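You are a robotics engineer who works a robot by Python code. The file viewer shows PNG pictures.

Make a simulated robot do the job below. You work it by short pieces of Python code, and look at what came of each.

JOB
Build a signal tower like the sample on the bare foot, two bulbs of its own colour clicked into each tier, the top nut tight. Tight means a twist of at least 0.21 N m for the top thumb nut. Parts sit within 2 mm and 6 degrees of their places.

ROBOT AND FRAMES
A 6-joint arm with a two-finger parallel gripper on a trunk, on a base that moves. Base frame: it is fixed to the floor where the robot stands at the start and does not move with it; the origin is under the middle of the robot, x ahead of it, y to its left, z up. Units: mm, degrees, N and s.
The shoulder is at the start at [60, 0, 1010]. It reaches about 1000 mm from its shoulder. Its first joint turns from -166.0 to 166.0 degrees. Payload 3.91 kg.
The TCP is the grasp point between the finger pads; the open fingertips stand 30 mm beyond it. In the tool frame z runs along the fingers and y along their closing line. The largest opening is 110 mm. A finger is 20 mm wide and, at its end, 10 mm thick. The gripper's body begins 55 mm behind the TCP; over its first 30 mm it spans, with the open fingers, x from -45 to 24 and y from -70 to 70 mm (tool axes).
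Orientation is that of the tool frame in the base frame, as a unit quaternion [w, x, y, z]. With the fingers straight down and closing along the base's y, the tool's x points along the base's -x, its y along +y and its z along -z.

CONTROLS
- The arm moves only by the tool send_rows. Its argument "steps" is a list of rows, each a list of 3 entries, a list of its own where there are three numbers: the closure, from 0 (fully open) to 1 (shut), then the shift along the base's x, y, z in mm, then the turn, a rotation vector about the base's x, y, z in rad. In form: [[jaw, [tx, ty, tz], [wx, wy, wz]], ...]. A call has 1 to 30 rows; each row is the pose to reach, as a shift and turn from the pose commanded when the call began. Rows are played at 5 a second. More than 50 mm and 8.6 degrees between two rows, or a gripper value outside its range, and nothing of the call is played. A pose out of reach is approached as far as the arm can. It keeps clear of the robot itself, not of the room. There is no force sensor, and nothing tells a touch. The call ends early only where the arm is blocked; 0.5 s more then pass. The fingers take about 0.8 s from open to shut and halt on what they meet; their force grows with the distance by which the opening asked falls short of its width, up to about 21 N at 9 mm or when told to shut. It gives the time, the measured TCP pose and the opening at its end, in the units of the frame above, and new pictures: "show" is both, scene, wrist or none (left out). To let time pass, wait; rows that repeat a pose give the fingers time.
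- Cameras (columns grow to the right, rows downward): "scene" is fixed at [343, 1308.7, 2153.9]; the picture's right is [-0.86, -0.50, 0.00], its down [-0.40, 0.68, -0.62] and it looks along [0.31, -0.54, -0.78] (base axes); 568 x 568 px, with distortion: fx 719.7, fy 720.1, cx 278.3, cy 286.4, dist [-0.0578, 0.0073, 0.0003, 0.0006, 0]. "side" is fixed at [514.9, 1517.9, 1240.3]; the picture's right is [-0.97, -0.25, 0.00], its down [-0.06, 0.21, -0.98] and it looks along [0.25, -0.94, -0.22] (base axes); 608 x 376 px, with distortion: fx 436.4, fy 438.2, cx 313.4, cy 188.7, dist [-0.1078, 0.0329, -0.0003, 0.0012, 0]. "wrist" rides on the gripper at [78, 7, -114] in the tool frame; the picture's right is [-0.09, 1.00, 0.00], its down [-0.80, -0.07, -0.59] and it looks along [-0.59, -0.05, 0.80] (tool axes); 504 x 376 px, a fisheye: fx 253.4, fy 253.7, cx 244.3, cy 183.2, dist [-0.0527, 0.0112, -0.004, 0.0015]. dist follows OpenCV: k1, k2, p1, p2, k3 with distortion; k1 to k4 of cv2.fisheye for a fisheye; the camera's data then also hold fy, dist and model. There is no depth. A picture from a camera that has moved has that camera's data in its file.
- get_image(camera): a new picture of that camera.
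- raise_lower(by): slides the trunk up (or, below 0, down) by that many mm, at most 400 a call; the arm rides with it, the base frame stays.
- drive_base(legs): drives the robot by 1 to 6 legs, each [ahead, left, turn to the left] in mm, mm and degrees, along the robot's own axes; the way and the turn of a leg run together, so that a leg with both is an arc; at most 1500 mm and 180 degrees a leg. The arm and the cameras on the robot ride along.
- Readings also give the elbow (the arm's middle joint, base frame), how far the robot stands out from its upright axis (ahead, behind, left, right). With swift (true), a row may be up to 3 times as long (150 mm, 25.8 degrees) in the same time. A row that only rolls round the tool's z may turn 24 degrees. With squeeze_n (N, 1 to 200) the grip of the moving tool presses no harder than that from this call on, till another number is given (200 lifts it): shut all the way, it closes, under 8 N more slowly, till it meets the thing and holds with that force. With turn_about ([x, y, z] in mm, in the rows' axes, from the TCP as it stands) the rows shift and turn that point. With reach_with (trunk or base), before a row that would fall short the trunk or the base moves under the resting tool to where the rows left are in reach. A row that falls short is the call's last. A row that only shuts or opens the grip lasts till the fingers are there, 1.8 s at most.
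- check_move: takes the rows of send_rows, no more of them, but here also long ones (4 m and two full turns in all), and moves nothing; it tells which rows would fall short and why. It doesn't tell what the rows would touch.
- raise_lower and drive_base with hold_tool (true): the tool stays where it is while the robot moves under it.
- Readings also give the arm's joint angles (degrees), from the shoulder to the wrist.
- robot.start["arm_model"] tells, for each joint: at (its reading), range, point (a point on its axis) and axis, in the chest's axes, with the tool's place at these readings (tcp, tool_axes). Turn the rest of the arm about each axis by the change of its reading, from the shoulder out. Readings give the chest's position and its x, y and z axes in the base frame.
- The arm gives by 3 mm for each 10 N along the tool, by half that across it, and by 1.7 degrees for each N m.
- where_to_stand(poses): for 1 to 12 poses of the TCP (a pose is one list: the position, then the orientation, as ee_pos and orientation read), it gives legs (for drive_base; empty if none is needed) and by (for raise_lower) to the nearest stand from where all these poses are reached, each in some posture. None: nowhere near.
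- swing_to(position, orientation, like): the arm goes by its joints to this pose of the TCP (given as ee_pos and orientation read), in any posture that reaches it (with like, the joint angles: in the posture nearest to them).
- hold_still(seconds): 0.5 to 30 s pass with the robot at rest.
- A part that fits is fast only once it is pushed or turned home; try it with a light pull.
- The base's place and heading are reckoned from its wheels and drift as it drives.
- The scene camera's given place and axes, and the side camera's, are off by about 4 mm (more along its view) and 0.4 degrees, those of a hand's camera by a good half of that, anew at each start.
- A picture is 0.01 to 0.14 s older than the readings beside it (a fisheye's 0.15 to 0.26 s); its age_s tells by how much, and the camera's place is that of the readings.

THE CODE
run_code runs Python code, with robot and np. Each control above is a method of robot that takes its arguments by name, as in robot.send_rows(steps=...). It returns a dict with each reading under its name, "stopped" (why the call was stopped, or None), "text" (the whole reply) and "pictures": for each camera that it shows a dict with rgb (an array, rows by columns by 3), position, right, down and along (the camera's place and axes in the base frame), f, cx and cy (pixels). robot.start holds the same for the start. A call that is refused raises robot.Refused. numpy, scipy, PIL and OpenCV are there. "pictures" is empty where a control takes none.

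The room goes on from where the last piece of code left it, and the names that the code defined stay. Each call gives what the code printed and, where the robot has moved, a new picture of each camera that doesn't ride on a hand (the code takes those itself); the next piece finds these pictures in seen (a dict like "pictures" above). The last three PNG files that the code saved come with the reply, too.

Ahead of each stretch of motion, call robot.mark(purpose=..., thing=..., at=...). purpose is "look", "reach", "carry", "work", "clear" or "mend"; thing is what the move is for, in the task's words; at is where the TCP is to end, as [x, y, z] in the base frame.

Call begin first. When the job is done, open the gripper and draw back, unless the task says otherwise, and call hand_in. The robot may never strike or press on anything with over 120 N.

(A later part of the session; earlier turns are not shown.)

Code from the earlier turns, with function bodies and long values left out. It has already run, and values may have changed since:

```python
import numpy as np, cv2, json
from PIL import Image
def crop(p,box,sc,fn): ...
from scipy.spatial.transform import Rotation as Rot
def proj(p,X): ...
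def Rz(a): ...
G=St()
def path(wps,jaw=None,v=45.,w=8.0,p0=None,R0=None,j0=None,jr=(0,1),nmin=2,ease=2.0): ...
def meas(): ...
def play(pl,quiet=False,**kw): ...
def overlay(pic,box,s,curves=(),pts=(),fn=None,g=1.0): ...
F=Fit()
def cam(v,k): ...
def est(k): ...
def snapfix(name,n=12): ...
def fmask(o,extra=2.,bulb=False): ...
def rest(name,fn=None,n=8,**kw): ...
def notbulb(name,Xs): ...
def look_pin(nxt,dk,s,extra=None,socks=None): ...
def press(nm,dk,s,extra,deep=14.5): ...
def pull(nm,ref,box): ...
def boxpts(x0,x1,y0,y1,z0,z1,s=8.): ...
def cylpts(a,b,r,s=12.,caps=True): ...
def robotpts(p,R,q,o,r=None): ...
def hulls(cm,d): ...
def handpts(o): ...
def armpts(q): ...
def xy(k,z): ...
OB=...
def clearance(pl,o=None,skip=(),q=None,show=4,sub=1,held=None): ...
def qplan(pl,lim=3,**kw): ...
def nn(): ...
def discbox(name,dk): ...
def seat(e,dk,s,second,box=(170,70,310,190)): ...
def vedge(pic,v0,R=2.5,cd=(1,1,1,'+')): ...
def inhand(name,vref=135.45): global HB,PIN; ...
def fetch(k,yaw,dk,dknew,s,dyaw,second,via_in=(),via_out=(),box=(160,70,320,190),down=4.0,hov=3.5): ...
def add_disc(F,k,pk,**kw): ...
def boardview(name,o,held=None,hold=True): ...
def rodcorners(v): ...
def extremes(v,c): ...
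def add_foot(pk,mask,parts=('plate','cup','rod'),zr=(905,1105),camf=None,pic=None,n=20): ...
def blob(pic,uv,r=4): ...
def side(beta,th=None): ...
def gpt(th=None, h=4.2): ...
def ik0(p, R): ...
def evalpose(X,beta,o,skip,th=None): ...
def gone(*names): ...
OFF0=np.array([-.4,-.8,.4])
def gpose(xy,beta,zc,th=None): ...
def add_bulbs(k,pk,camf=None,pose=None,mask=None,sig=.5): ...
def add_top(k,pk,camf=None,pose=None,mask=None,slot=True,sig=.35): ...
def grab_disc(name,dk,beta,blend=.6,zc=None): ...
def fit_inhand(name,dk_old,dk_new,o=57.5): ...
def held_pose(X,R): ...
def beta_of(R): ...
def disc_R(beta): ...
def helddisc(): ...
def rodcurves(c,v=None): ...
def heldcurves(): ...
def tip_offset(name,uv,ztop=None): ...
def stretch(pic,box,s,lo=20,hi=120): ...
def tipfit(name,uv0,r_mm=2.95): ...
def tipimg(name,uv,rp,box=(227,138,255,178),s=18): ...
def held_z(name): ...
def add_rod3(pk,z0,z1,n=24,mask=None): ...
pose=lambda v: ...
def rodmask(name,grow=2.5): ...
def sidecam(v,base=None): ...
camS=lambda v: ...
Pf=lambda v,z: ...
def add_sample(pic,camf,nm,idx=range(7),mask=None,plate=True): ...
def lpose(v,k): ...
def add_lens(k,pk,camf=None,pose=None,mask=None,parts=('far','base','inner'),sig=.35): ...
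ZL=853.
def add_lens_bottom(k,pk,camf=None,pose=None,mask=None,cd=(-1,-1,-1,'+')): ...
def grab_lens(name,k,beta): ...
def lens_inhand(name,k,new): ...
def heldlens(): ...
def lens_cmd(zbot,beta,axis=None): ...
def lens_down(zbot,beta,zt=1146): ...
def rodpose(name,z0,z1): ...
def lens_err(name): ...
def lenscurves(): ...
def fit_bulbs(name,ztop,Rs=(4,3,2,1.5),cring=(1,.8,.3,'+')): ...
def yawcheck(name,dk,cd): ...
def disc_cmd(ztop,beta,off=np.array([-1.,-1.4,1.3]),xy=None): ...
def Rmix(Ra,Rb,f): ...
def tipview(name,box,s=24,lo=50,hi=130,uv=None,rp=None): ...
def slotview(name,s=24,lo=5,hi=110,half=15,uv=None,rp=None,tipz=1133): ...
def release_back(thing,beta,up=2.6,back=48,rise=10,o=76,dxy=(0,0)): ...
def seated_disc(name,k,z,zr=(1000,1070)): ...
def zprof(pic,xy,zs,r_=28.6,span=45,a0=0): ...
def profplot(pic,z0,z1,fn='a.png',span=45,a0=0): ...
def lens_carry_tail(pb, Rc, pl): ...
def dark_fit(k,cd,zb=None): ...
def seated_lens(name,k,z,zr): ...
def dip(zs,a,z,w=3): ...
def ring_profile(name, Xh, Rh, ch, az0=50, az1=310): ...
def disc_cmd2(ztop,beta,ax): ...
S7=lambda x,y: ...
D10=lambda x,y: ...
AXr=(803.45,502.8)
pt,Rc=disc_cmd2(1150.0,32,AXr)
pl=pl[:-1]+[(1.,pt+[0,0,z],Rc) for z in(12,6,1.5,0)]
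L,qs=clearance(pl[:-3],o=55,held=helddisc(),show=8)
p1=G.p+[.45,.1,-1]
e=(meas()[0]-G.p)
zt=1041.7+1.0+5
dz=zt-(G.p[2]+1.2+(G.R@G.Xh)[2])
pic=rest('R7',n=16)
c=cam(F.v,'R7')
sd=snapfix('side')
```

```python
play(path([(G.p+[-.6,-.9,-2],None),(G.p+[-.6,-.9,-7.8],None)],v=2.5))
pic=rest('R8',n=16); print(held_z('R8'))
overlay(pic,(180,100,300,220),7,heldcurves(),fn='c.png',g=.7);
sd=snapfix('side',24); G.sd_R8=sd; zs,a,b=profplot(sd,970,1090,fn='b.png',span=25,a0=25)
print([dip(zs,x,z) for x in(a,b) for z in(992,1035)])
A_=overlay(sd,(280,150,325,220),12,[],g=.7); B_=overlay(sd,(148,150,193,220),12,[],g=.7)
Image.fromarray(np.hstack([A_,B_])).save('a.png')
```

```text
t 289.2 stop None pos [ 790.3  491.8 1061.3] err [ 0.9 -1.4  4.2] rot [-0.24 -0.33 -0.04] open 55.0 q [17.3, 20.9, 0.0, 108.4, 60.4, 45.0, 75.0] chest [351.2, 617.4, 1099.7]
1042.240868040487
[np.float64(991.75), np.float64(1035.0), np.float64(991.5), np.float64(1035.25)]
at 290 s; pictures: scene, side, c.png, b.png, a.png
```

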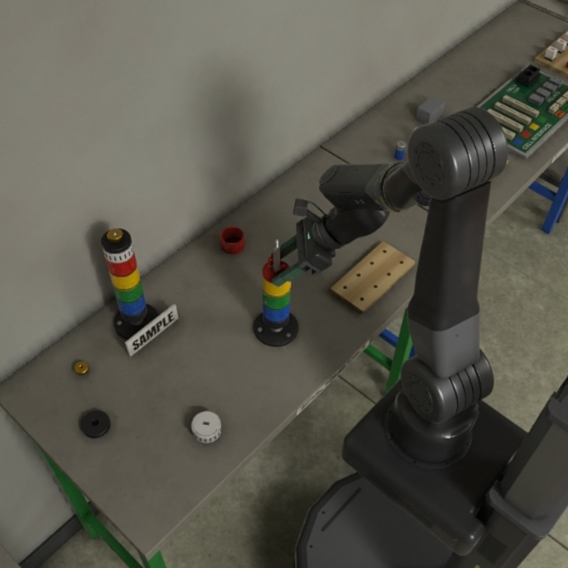

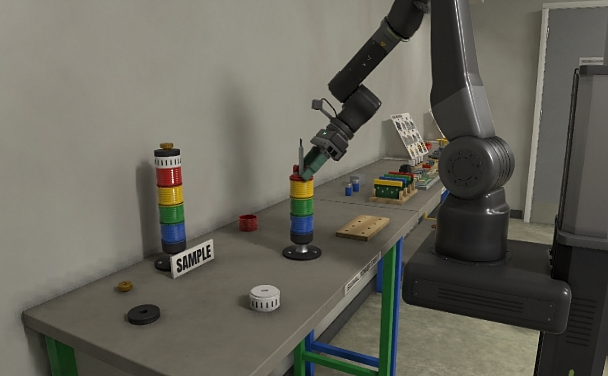

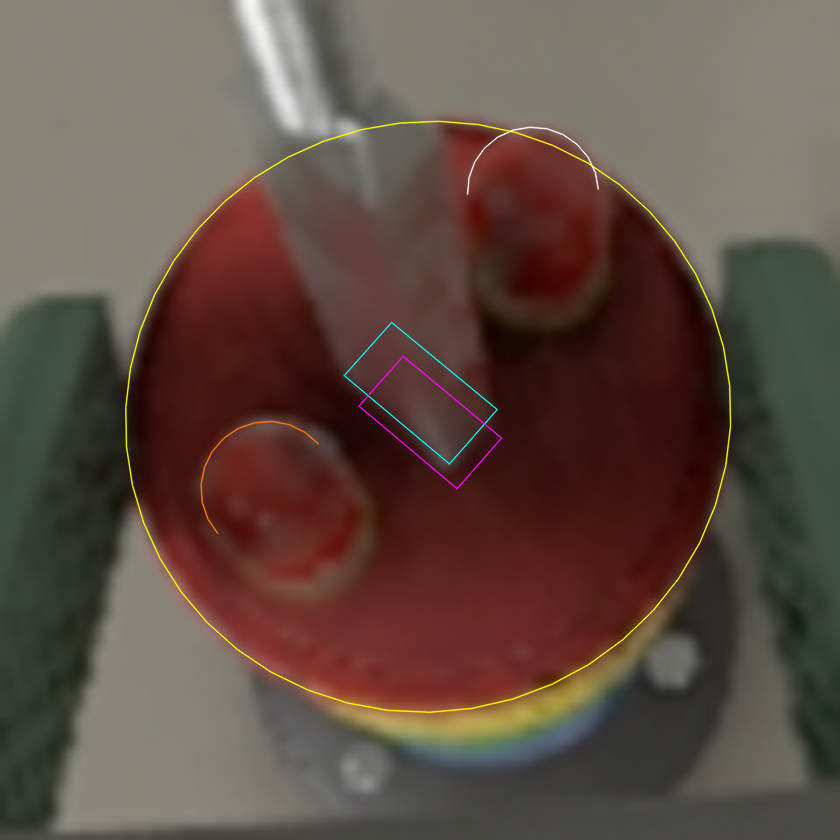

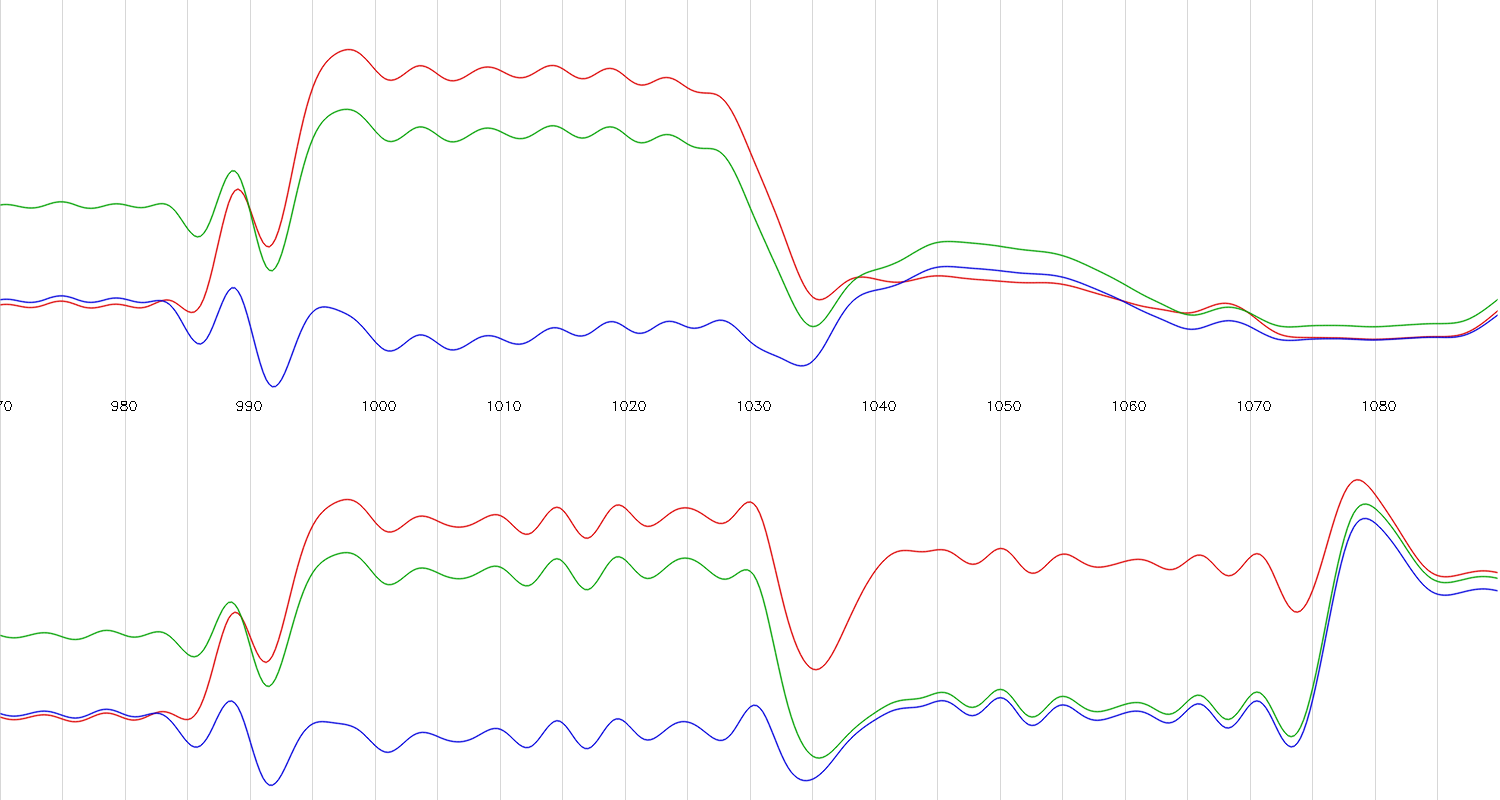

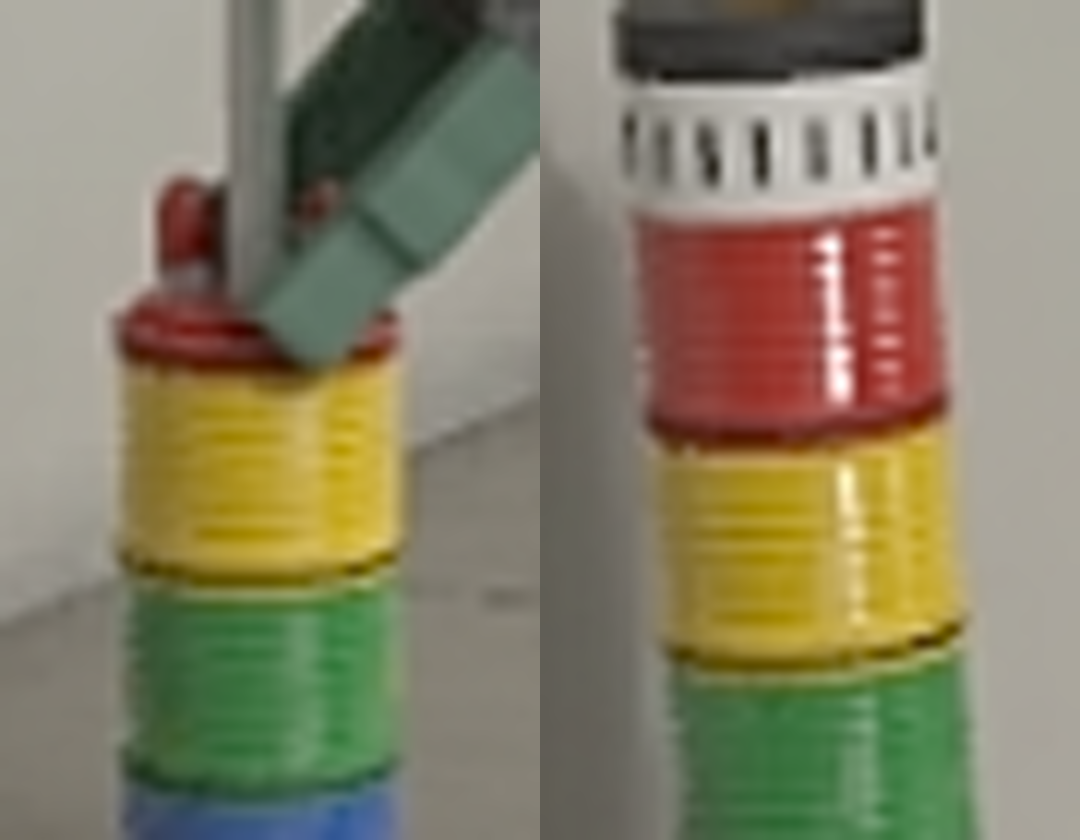

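```python
G.seat['rdisc']=(G.p.copy(),G.R.copy(),G.Xh.copy(),G.Rh.copy()); print((G.p+G.R@G.Xh)[:2])
OB['stack']=(*F.v['foot'],29,1042); OB['stackb']=(*F.v['foot'],22,1067)
release_back('red disc',32.3,up=3.0,back=48,rise=6)
sd=snapfix('side',24); G.sd_R9=sd; zs,a,b=profplot(sd,970,1090,fn='b.png'); print([dip(zs,x,z) for x in(a,b) for z in(992,1035)])
bL=45.
F.v['rlens0']=np.array([1018.,342.5])
pg,Rg=gpose(F.v['rlens0'],bL,ZL); ph=pg-OFF0+[0,0,30]
pl=path([(np.array([765,415,1062.]),side(35)),(np.array([860,352,1020.]),side(40)),(np.array([965,328,950.]),side(44)),(ph,Rg)],v=42)
L,qs=clearance(pl+[(G.jaw,pg,Rg)],o=76,show=9)
```

```text
[803.1 502. ]
n 7 q [ 17.  19. 108.  58.  45.  72.] [ 24.  21. 111.  60.  50.  76.] ikerr 0.0 dq [3. 1. 1. 1. 2. 1.]
  clear [('finger-stack', 1, 0), ('finger-stackb', 8, 0), ('body-stackb', 44, 0), ('body-stack', 58, 0)]
t 291.5 stop None pos [ 748.5  466.5 1067.3] err [-0.3 -1.   1.2] rot [0.08 0.1  0.16] open 76.1 q [25.0, 18.5, 0.0, 110.4, 57.6, 50.5, 71.8] chest [351.9, 616.5, 1099.3]
[np.float64(991.5), np.float64(1035.0), np.float64(991.5), np.float64(1035.25)]
n 12 q [20. 20. 57. 51. 51. 69.] [ 30.  67. 109.  57.  61.  74.] ikerr 0.0 dq [3. 5. 6. 2. 3. 2.]
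  clear [('finger-rlens', 8, 11), ('finger-table', 12, 11), ('finger-stack', 22, 1), ('finger-stackb', 27, 0), ('finger-wall', 31, 10), ('body-wall', 39, 10), ('finger-rod', 42, 0), ('body-rlens', 44, 11), ('body-table', 51, 11)]
at 291 s; pictures: scene, side, b.png
```

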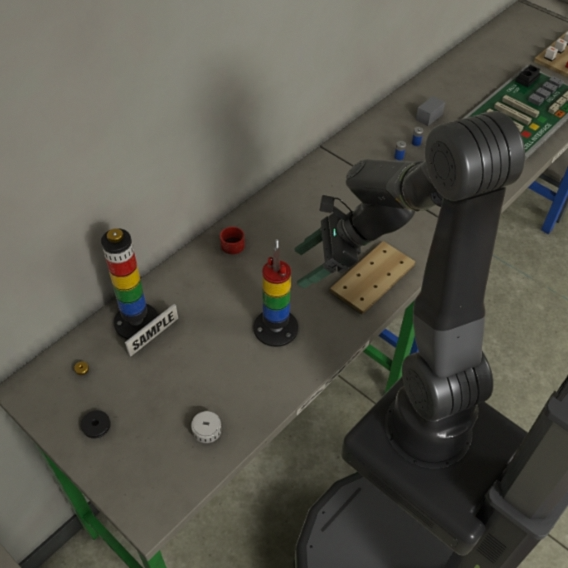

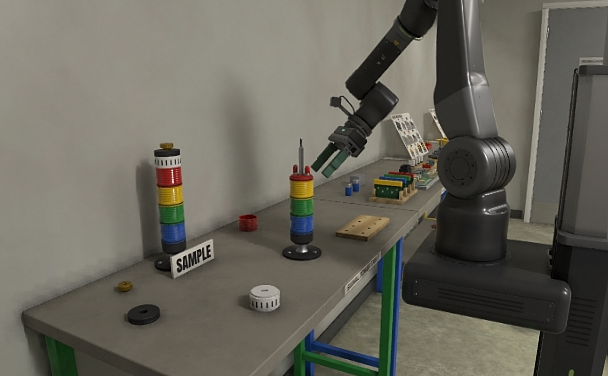

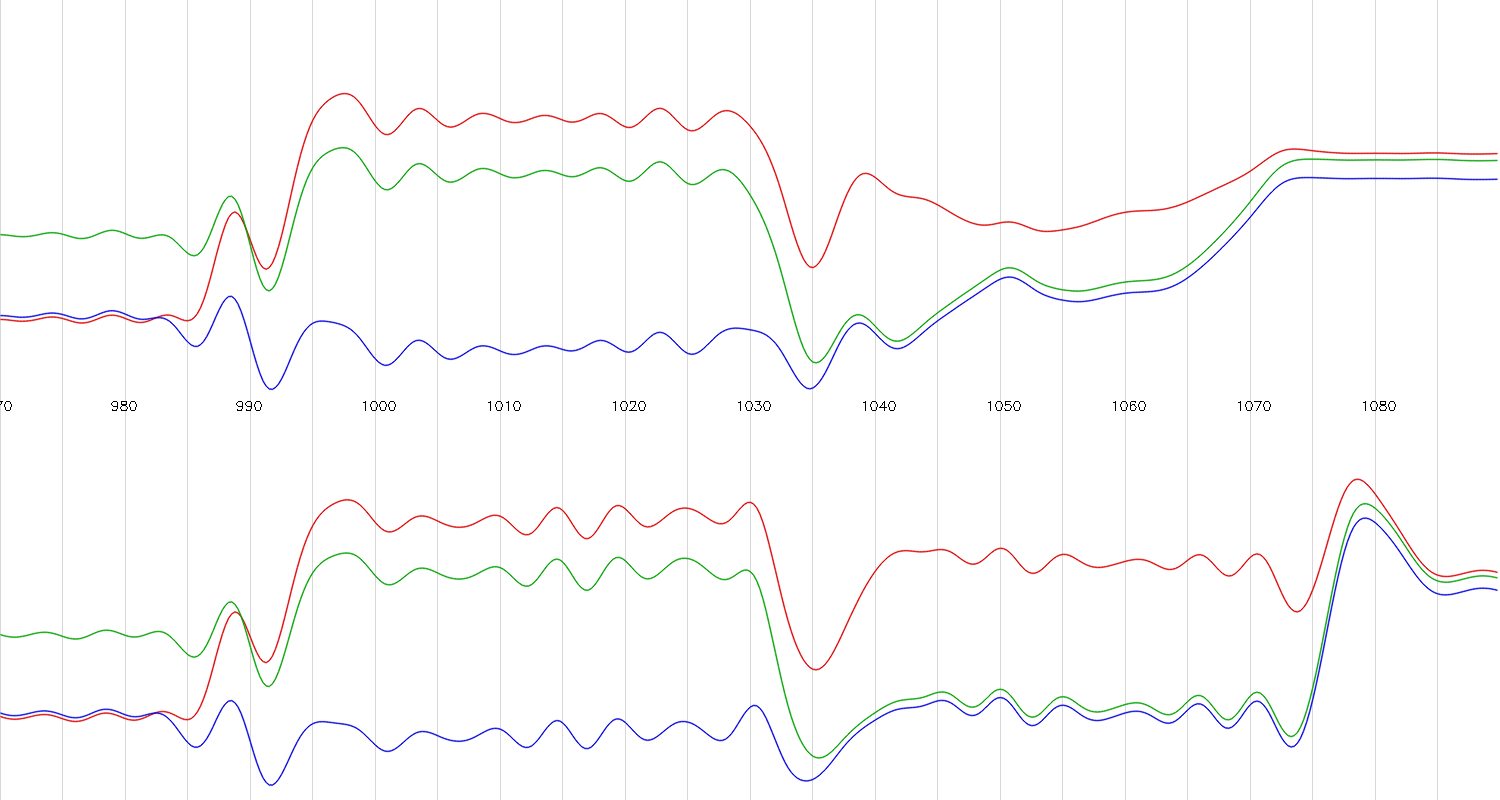

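```python
robot.mark(purpose='reach',thing='red lens',at=[float(x) for x in pg])
play(pl)
pic=rest('RLh',n=12)
F.var('rlens1',F.v['rlens0'],[5,5]); add_lens('rlens1','RLh',mask=fmask(76),parts=('outer','inner')); F.solve(Rs=(8,5,3,2,1.5),only=['d_RLh','rlens1']); F.report(['d_RLh','rlens1'],curves='rlens1')
F.draw(pic,(130,60,370,240),4,'a.png')
```

```text
t 294.1 stop None pos [1009.5  330.5  910.8] err [ 0.7 -3.2 -0.3] rot [-0.03 -0.1  -0.26] open 76.1 q [20.3, 63.9, 0.0, 57.5, 51.5, 59.9, 74.3] chest [353.2, 615.8, 1099.3]
d_RLh [-0.   -0.01 -0.57 -0.02  0.01  0.  ] +- [0.5  0.5  0.18 0.1  0.1  0.1 ]
rlens1 [1018.07  343.01] +- [0.5  0.51]
   rlens1 RLh outer 45 mean 0.05 rms 0.13
   rlens1 RLh inner 41 mean -0.11 rms 0.40
at 295 s; pictures: scene, side, a.png
```

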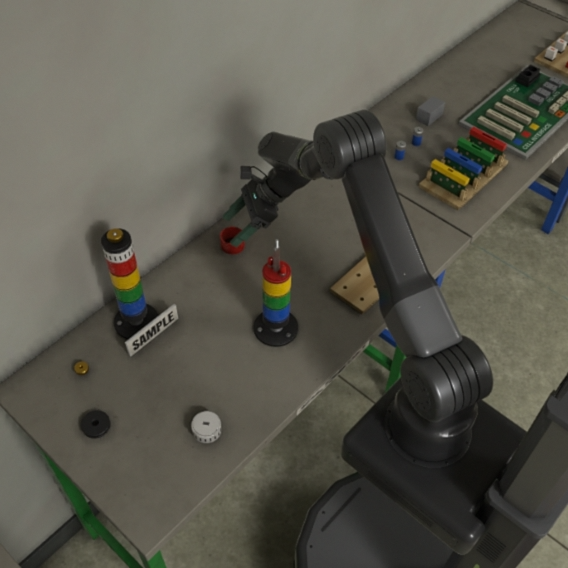

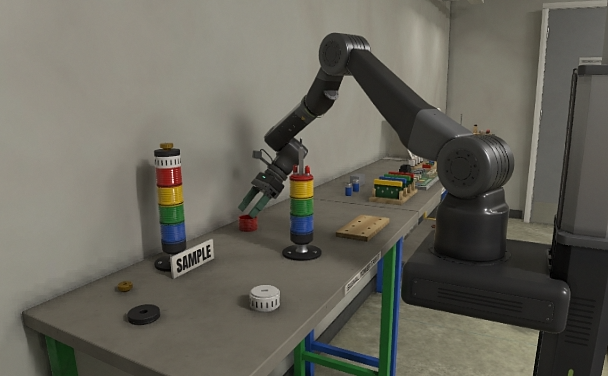

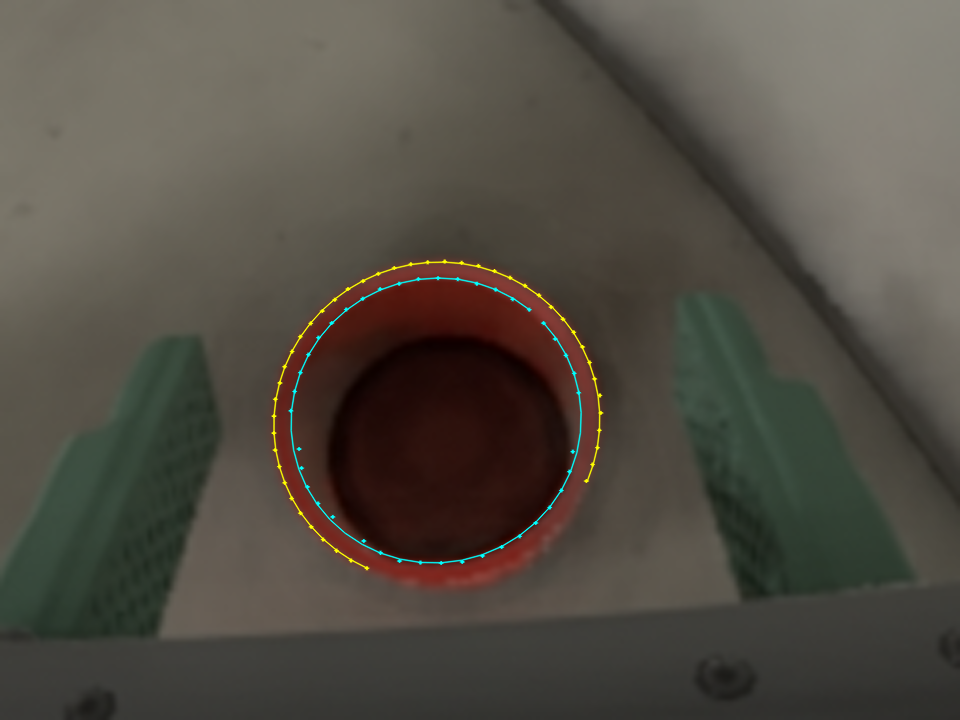

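```python
grab_lens('RLh','rlens1',bL)
G.r=robot.hold_still(seconds=0.5)
lens_inhand('RLg','rlens1','rlens2')
F.draw(G.pics['RLg'],(160,70,340,240),5,'a.png')
gone('rlens')
AXl=np.array([803.9,502.2])
pt,Rc=lens_cmd(1148,bL,AXl); pb,_=lens_cmd(1047.0,bL,AXl); print(pt,pb)
pm=pb+[0,0,52]
pl=path([(G.p+[-3,1,40],Rc),(np.array([925,395,1085.]),Rc),(pt+[56,-42,2],Rc),(pt+[13,-10,6],Rc),(pt+[0,0,-8],Rc),(pm+[0,0,-8],Rc)],v=40)[:-1]
pl=lens_carry_tail(pb,Rc,pl)
qs=qplan(pl,o=57,held=heldlens(),show=7)
print([ (round(p[0]),round(p[1]),round(p[2])) for j,p,R in pl])
```

```text
t 297.0 stop None pos [1006.8  335.4  884. ] err [-1.3  0.2  1.2] rot [-0.02  0.03 -0.09] open 56.8 q [20.2, 66.4, 0.0, 57.4, 52.5, 58.7, 72.0] chest [353.2, 615.8, 1099.3]
d_RLg [ 0.01 -0.03 -1.4   0.03 -0.   -0.  ] +- [0.49 0.49 0.17 0.09 0.09 0.1 ]
rlens2 [1017.53  344.22] +- [0.5 0.5]
   rlens2 RLg outer 28 mean 0.06 rms 0.15
   rlens2 RLg inner 33 mean 0.02 rms 0.38
   rlens2 RLg bottom 24 mean -0.12 rms 0.22
in hand [ 5.78  0.14 13.37]
[ 794.31159685  492.75499639 1187.4796248 ] [ 794.31159685  492.75499639 1086.4796248 ]
n 19 q [16. 12. 58. 46. 57. 73.] [ 20.  65. 103.  53.  69.  90.] ikerr 0.0 dq [1. 5. 5. 2. 3. 4.]
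  clear [('held-stack', 4, 18), ('held-stackb', 5, 15), ('finger-stackb', 6, 17), ('held-table', 13, 0), ('finger-stack', 16, 18), ('held-rod', 18, 11), ('finger-rod', 21, 14)]
[(1008, 335, 894), (1005, 336, 924), (996, 342, 961), (981, 353, 994), (963, 366, 1025), (944, 381, 1054), (925, 395, 1084), (908, 407, 1116), (892, 420, 1148), (872, 435, 1176), (844, 455, 1190), (814, 478, 1193), (794, 493, 1172), (794, 493, 1142), (794, 493, 1116), (794, 493, 1102), (794, 493, 1093), (794, 493, 1088), (794, 493, 1086)]
at 298 s; pictures: scene, side, a.png
```

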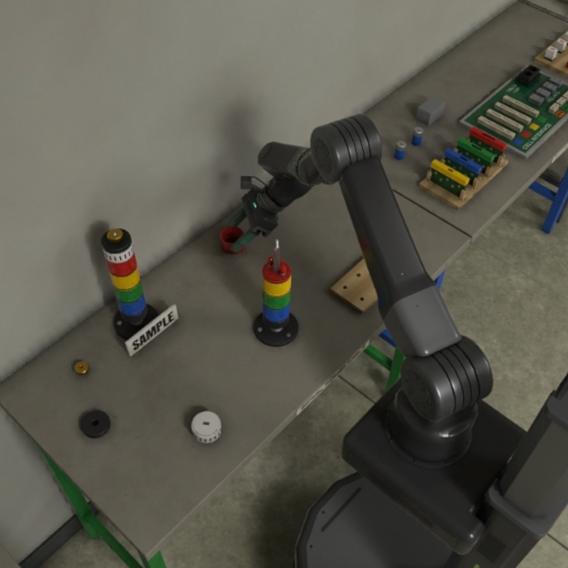

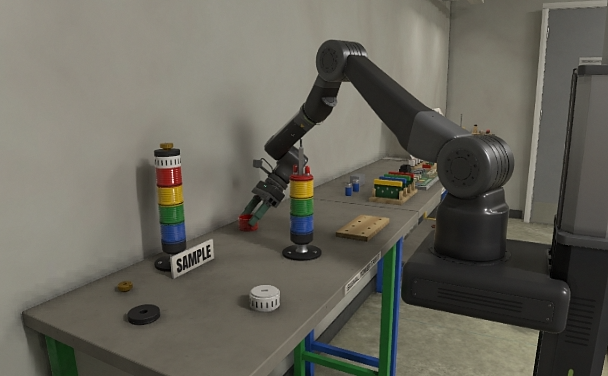

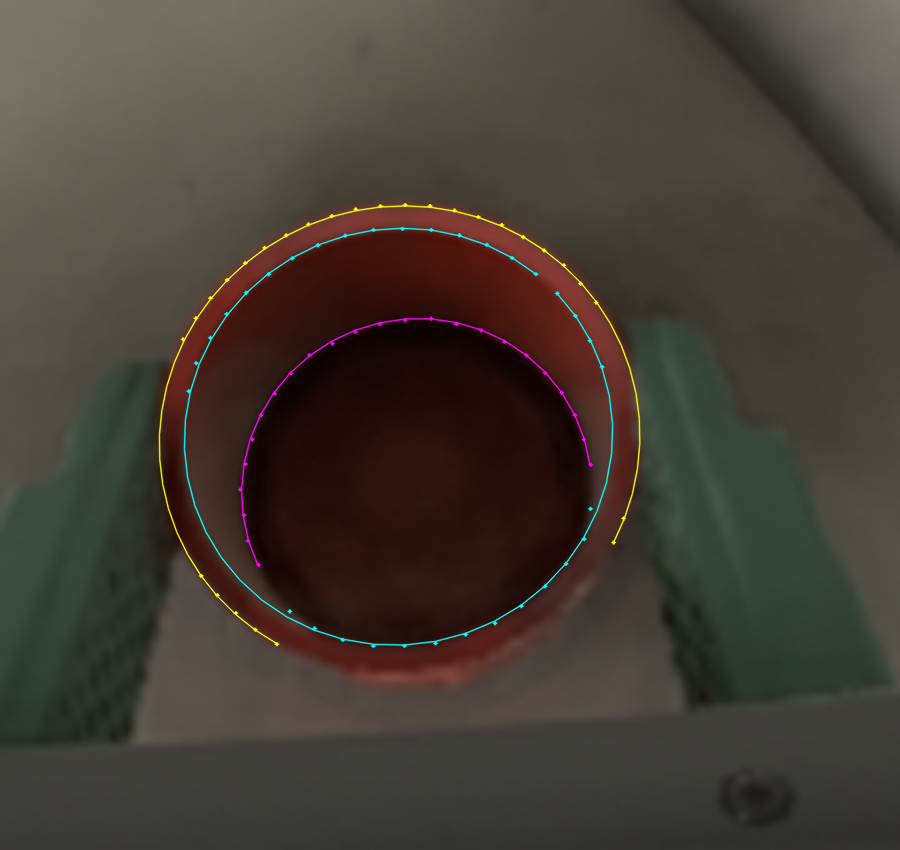

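```python
robot.mark(purpose='carry',thing='red lens',at=[float(x) for x in pb-[0,0,8]])
play(pl)
pic=rest('RL1',n=16); b=lens_err('RL1')
d=fit_bulbs('RL1',1042.5,cring=(0,1,.3,'+')); print((b-d[:3]).round(2))
F.draw(pic,(180,95,300,220),7,'a.png',g=.6); overlay(pic,(130,0,370,260),4,lenscurves(),fn='b.png',g=.7);
```

```text
t 301.6 stop None pos [ 795.5  491.3 1089. ] err [ 1.2 -1.5  2.5] rot [ 0.02  0.1  -0.15] open 56.8 q [17.7, 21.0, 0.0, 102.3, 53.1, 57.4, 74.2] chest [351.8, 617.1, 1101.4]
lens bottom - rod axis [1.63 0.91] z 1047.69 axis [ 0.0017 -0.004   1.    ]
bb_RL1 [ 803.92  500.78 1045.14  -12.16] +- [0.12 0.18 1.07 0.24]
   bb_RL1 ring 14 mean -0.02 rms 0.16
   bb_RL1 ring 14 mean -0.03 rms 0.15
[0.75 0.58 2.55]
at 302 s; pictures: scene, side, a.png, b.png
```

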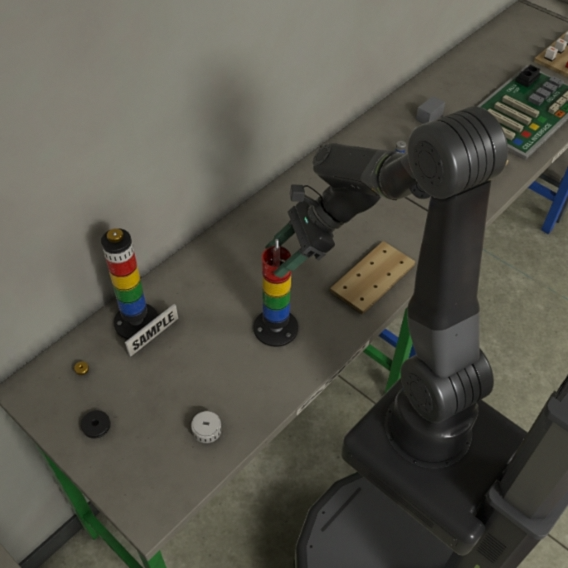

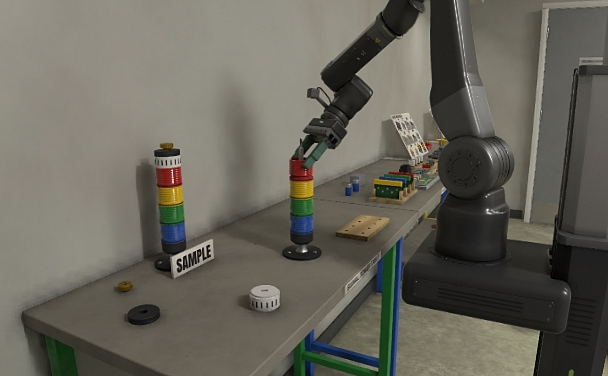

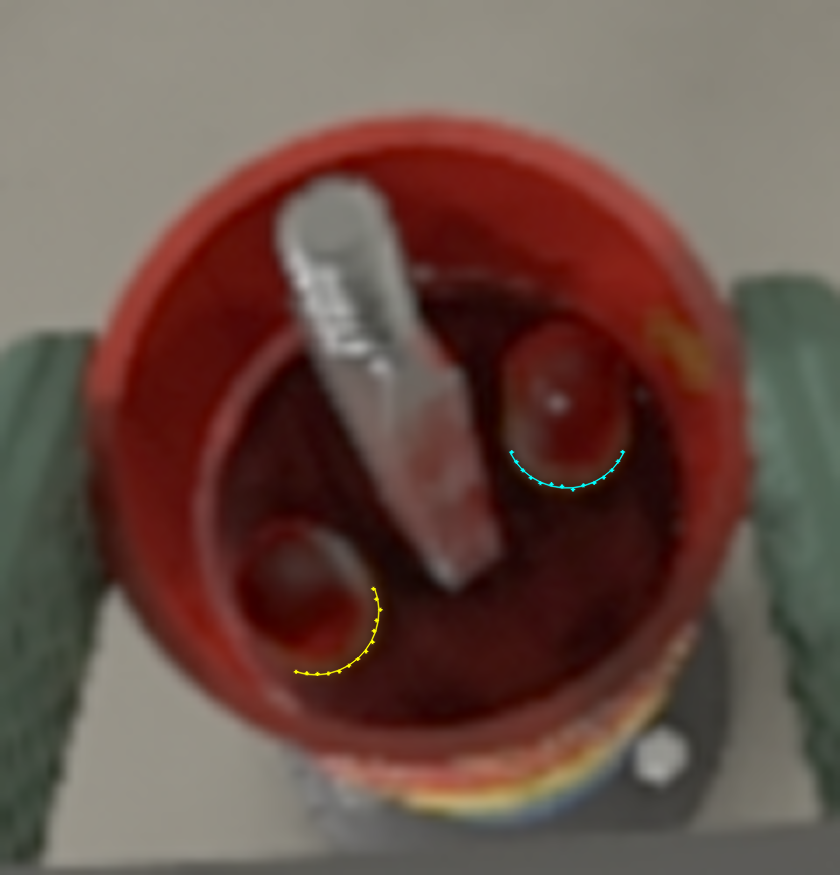

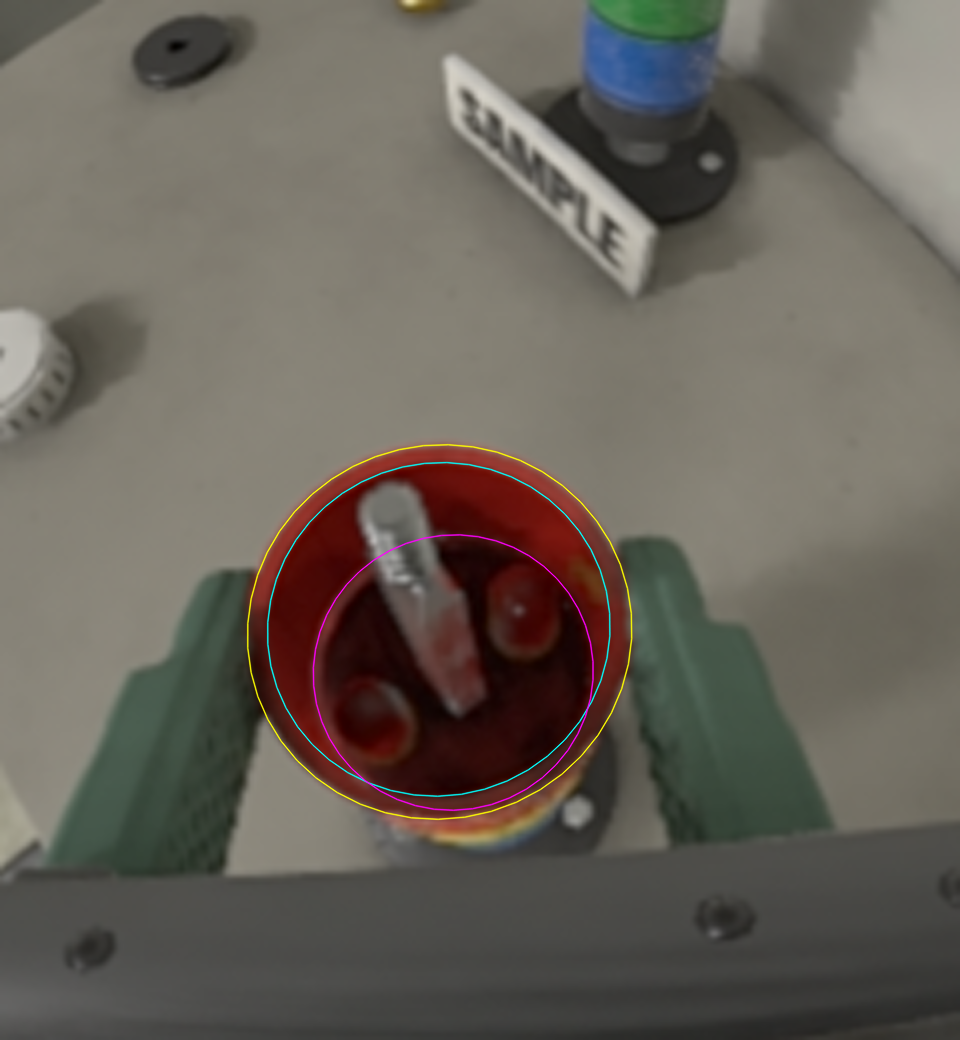

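```python
play(path([(G.p+[-.5,-.45,-3.5],None),(G.p+[-.5,-.45,-9.5],None)],v=3))
pic=rest('RL2',n=24); b=lens_err('RL2')
d=fit_bulbs('RL2',1042.5,cring=(0,1,.3,'+')); print((b-d[:3]).round(2))
dark_fit('RL2',(-1,0,0,'+'))
F.draw(pic,(180,95,300,220),7,'a.png',g=.6)
sd=snapfix('side',24); G.sd_RL2=sd; profplot(sd,990,1110,fn='b.png',span=22,a0=-22);
```

```text
t 303.2 stop None pos [ 792.9  490.3 1082.1] err [-0.9 -2.   5.1] rot [ 0.27 -0.62 -0.03] open 56.9 q [18.5, 21.8, 0.0, 102.7, 54.4, 57.3, 71.8] chest [351.5, 616.6, 1099.1]
lens bottom - rod axis [-0.2  -0.26] z 1041.38 axis [-0.0106 -0.0084  0.9999]
bb_RL2 [ 804.02  501.19 1043.26  -12.08] +- [0.14 0.19 1.   0.24]
   bb_RL2 ring 14 mean -0.02 rms 0.14
   bb_RL2 ring 14 mean -0.03 rms 0.17
[-1.19 -1.01 -1.88]
lb_RL2 [803.66 500.95  25.53] +- [0.07 0.07 0.04]
   lb_RL2 in 46 mean 0.06 rms 0.36
dark - lens bottom [0.83 0.77] r 25.53
at 304 s; pictures: scene, side, a.png, b.png
```

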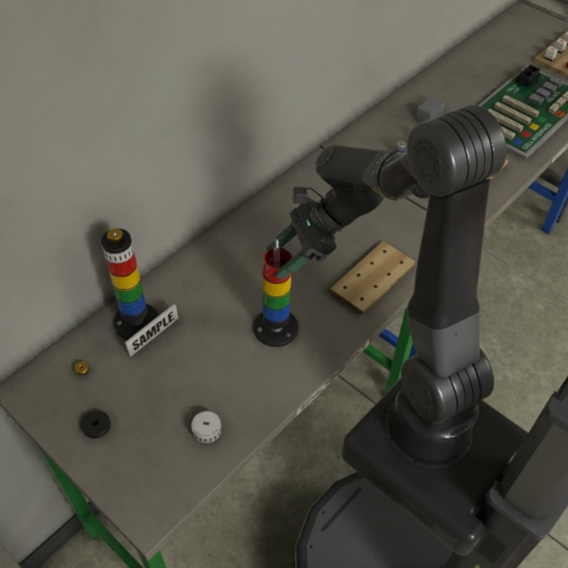

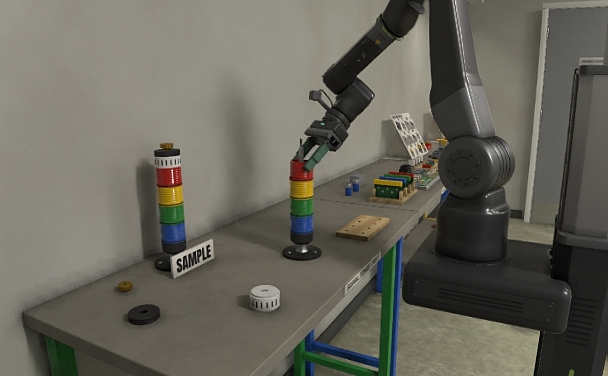

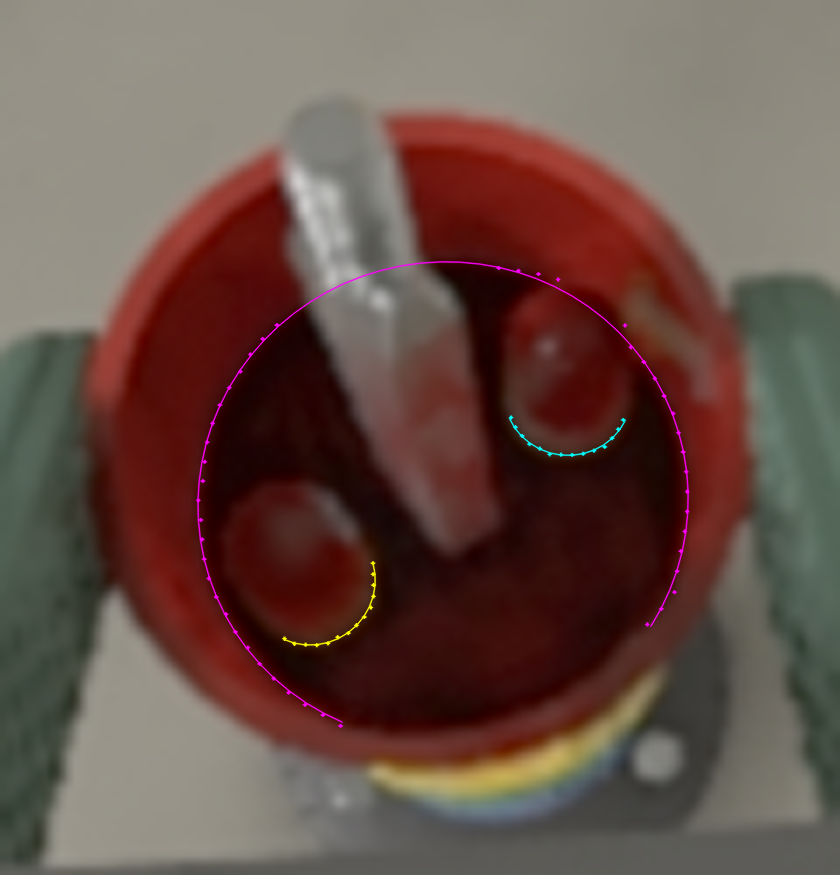

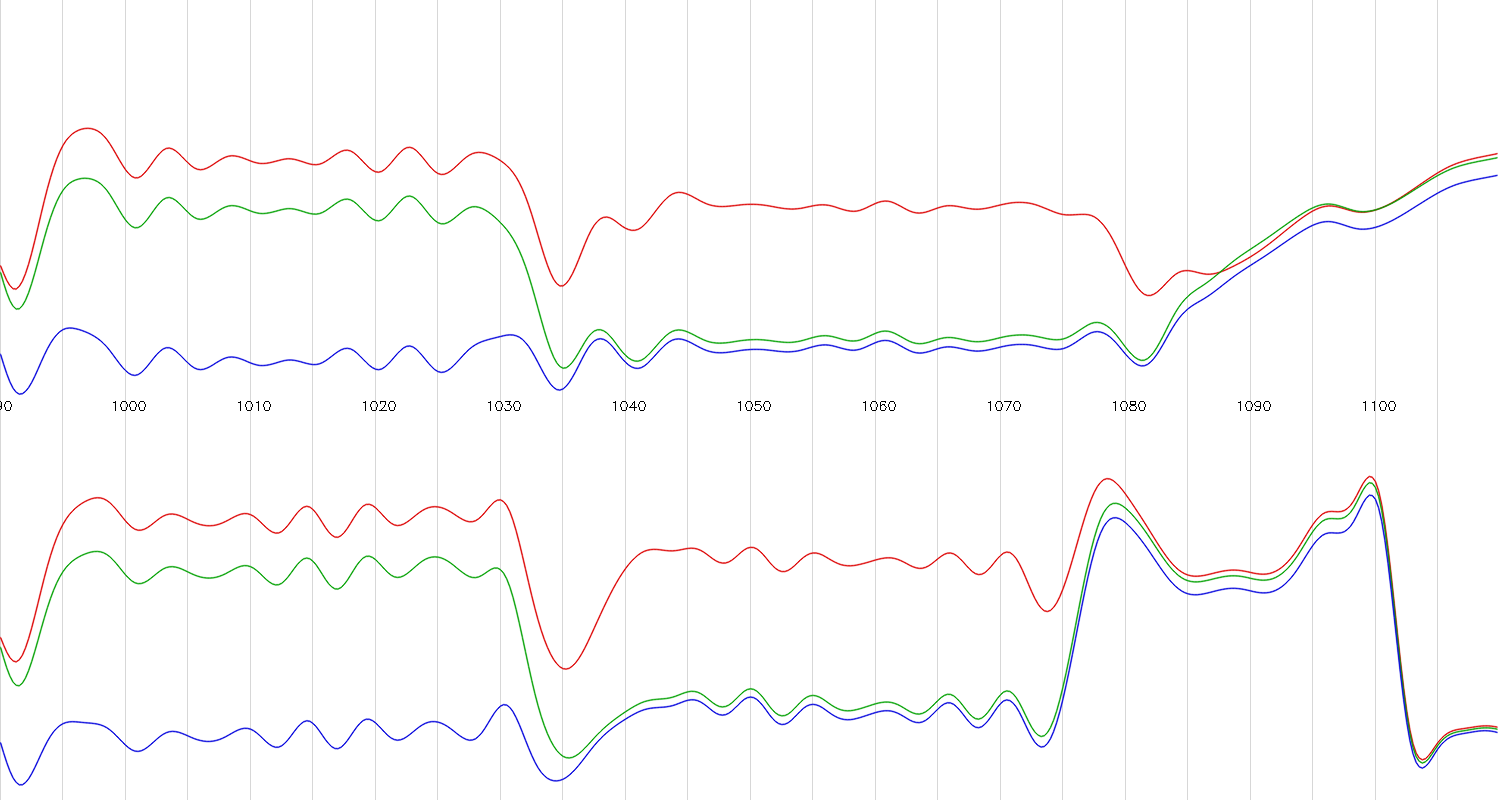

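```python
fw=Rz(45)[:,0]
robot.mark(purpose='mend',thing='red lens',at=[float(x) for x in G.p+fw*1.6])
p0=G.p.copy()
play([(1.,p0+fw*a+[0,0,z],G.R) for a,z in((.3,1.8),(1.1,2.6),(1.7,2.2),(1.7,1.0),(1.7,0))])
pic=rest('RL3',n=24); b=lens_err('RL3')
d=fit_bulbs('RL3',1042.5,cring=(0,1,.3,'+')); print((b-d[:3]).round(2))
dark_fit('RL3',(-1,0,0,'+'))
F.draw(pic,(180,95,300,220),7,'a.png',g=.6)
sd=snapfix('side',24); G.sd_RL3=sd; profplot(sd,990,1110,fn='b.png',span=22,a0=-22);
```

```text
t 304.9 stop None pos [ 793.8  492.8 1082.1] err [-1.2 -0.7  5.1] rot [-0.1   0.17  0.06] open 57.0 q [17.7, 21.7, 0.0, 102.7, 53.4, 56.7, 73.3] chest [351.9, 616.6, 1099.1]
lens bottom - rod axis [0.51 1.83] z 1041.63 axis [ 0.0028 -0.002   1.    ]
bb_RL3 [ 803.8   501.64 1045.28  -12.02] +- [0.14 0.19 1.09 0.24]
   bb_RL3 ring 14 mean -0.05 rms 0.31
   bb_RL3 ring 14 mean -0.01 rms 0.12
[-0.26  0.62 -3.65]
lb_RL3 [803.91 502.47  25.56] +- [0.06 0.08 0.04]
   lb_RL3 in 47 mean 0.04 rms 0.46
dark - lens bottom [0.37 0.2 ] r 25.56
at 305 s; pictures: scene, side, a.png, b.png
```

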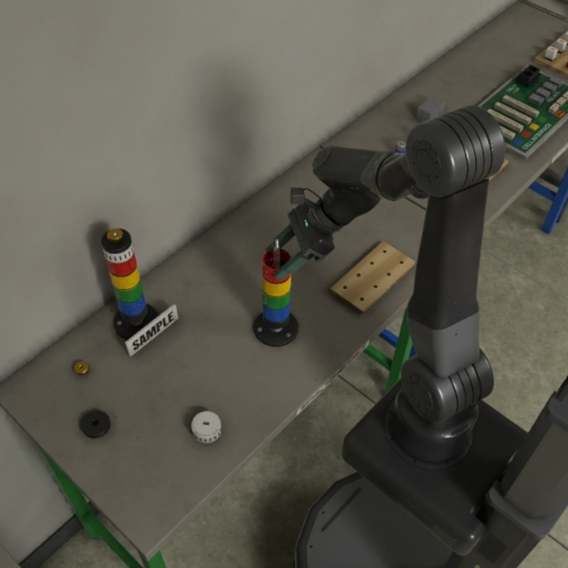

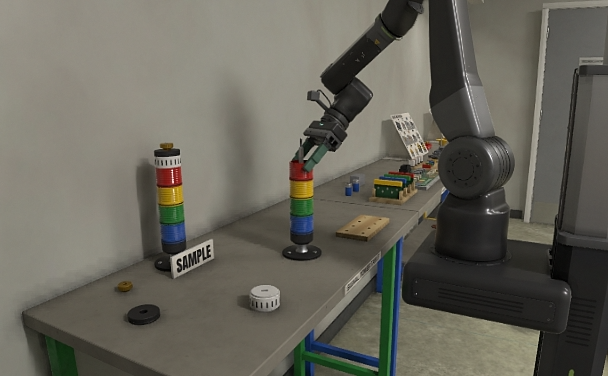

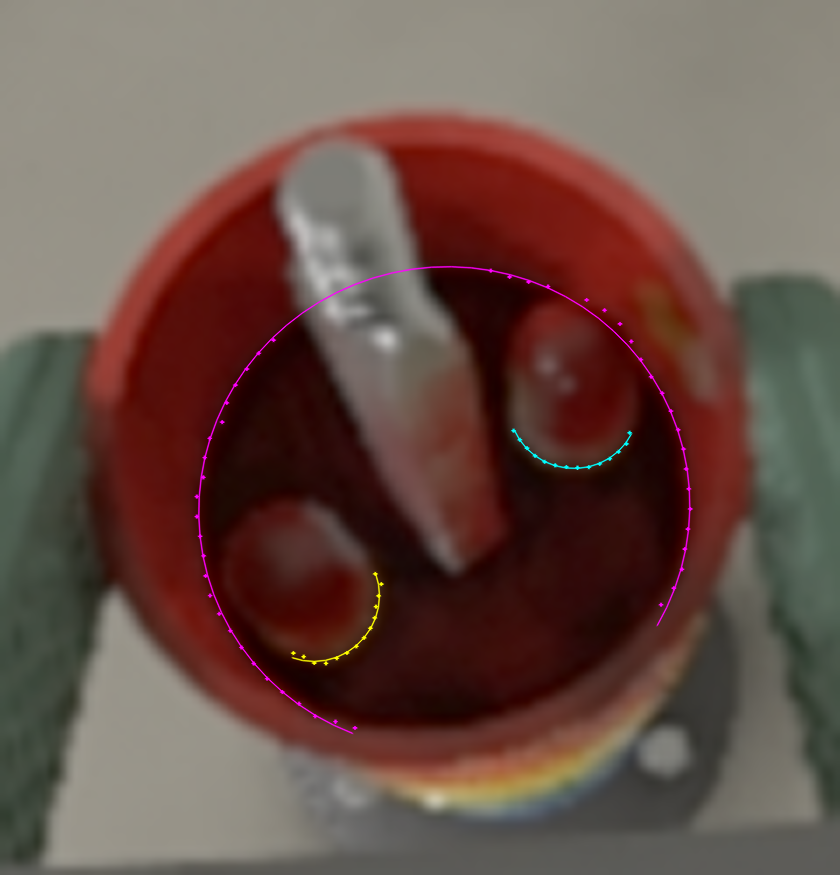

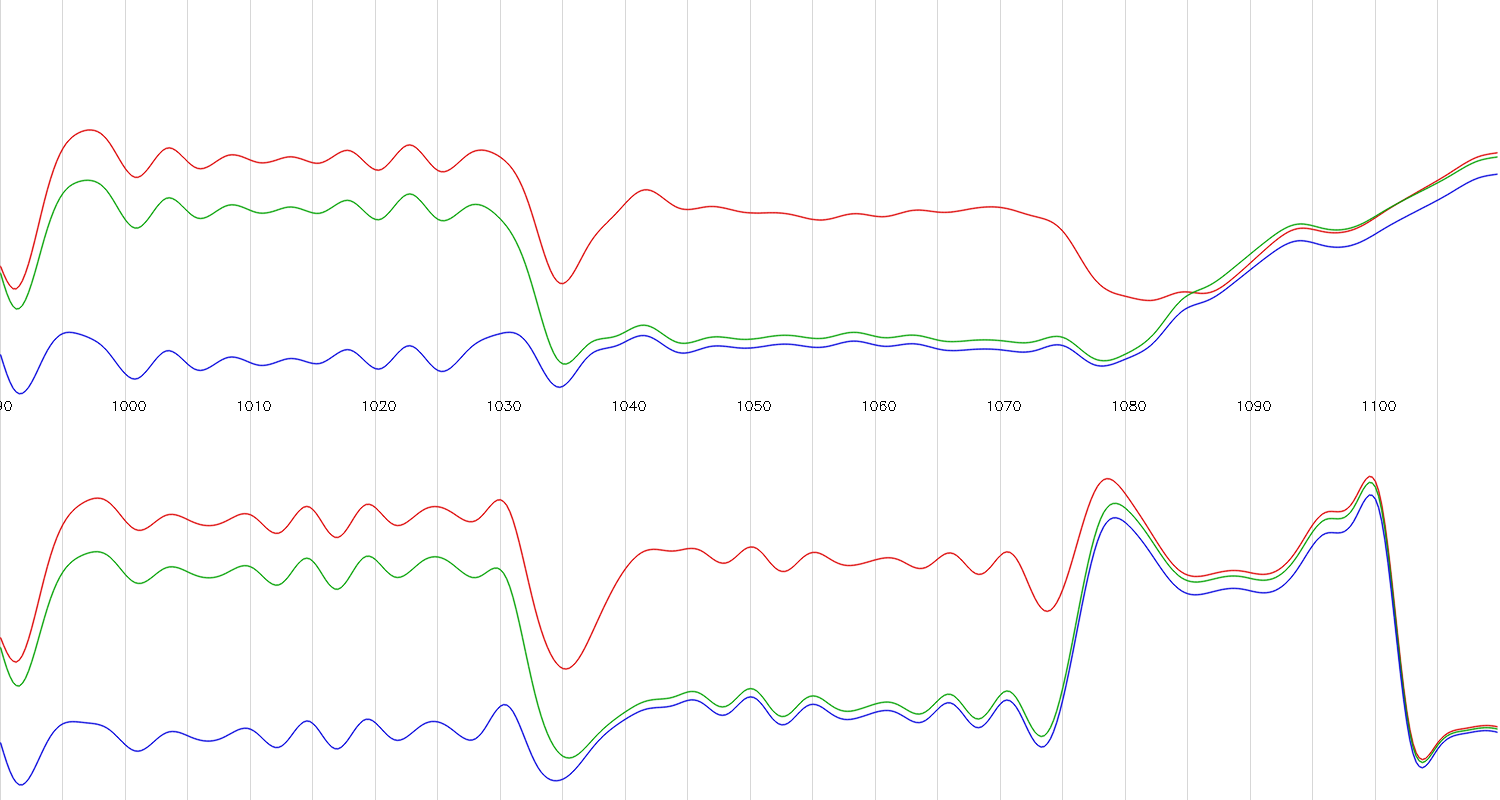

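```python
G.seat['rlens']=(G.p.copy(),G.R.copy(),G.Xh.copy(),G.Rh.copy()); print((G.p+G.R@G.Xh)[:2])
OB['stack']=(*F.v['foot'],29,1076); OB.pop('stackb',None)
release_back('red lens',45,up=3.2,back=52,rise=6)
pic=rest('RL4',n=16)
k='rl_t'; F.var(k,[*F.v['foot'],1074.8,0,0],[3,3,4,4,4]); rm=rodmask('RL4',5); fm=fmask(76)
add_lens(k,'RL4',pose=lambda v,k=k:(v[k][:3],Rot.from_rotvec(np.radians([v[k][3],v[k][4],0])).as_matrix()),mask=lambda uv,rm=rm,fm=fm:rm(uv)&fm(uv),parts=('outer','inner')); F.solve(Rs=(6,4,2,1.5),only=[k]); F.report([k],curves=k)
F.draw(pic,(130,0,370,220),4,'a.png')
sd=snapfix('side',24); G.sd_RL4=sd; profplot(sd,990,1110,fn='b.png');
ims=[]
for n_ in('Y7','Y8','YL1','YL3'):
    u=proj(cam(F.v,n_),[795,788,862])[0]; print(n_,u); x0=int(u[0])-25; y0=max(0,int(u[1])-22); ims.append(overlay(G.pics[n_],(x0,y0,x0+50,y0+44),8,[]))
Image.fromarray(np.hstack(ims)).save('c.png')
```

```text
[804.60208153 502.95208153]
n 7 q [ 17.  21. 103.  51.  56.  69.] [ 25.  22. 103.  54.  62.  73.] ikerr 0.0 dq [3. 0. 0. 1. 2. 2.]
  clear [('finger-stack', 2, 0), ('body-stack', 44, 0), ('flange-stack', 94, 0), ('camera-stack', 121, 0)]
t 308.0 stop None pos [ 758.3  453.9 1086.6] err [ 0.1 -2.8  0.4] rot [-0.1   0.28 -0.02] open 75.7 q [25.7, 20.9, 0.0, 103.1, 51.2, 62.2, 68.9] chest [351.2, 615.3, 1100.5]
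rl_t [ 803.49  502.25 1075.52    0.35   -0.36] +- [0.1  0.12 0.26 0.39 0.38]
   rl_t RL4 outer 37 mean -0.06 rms 0.37
   rl_t RL4 inner 33 mean 0.06 rms 0.14
Y7 [239.5634729   12.30811211]
Y8 [239.75913474  11.42684915]
YL1 [167.40562659  42.58971568]
YL3 [169.04326379  22.75894769]
at 308 s; pictures: scene, side, a.png, b.png, c.png
```

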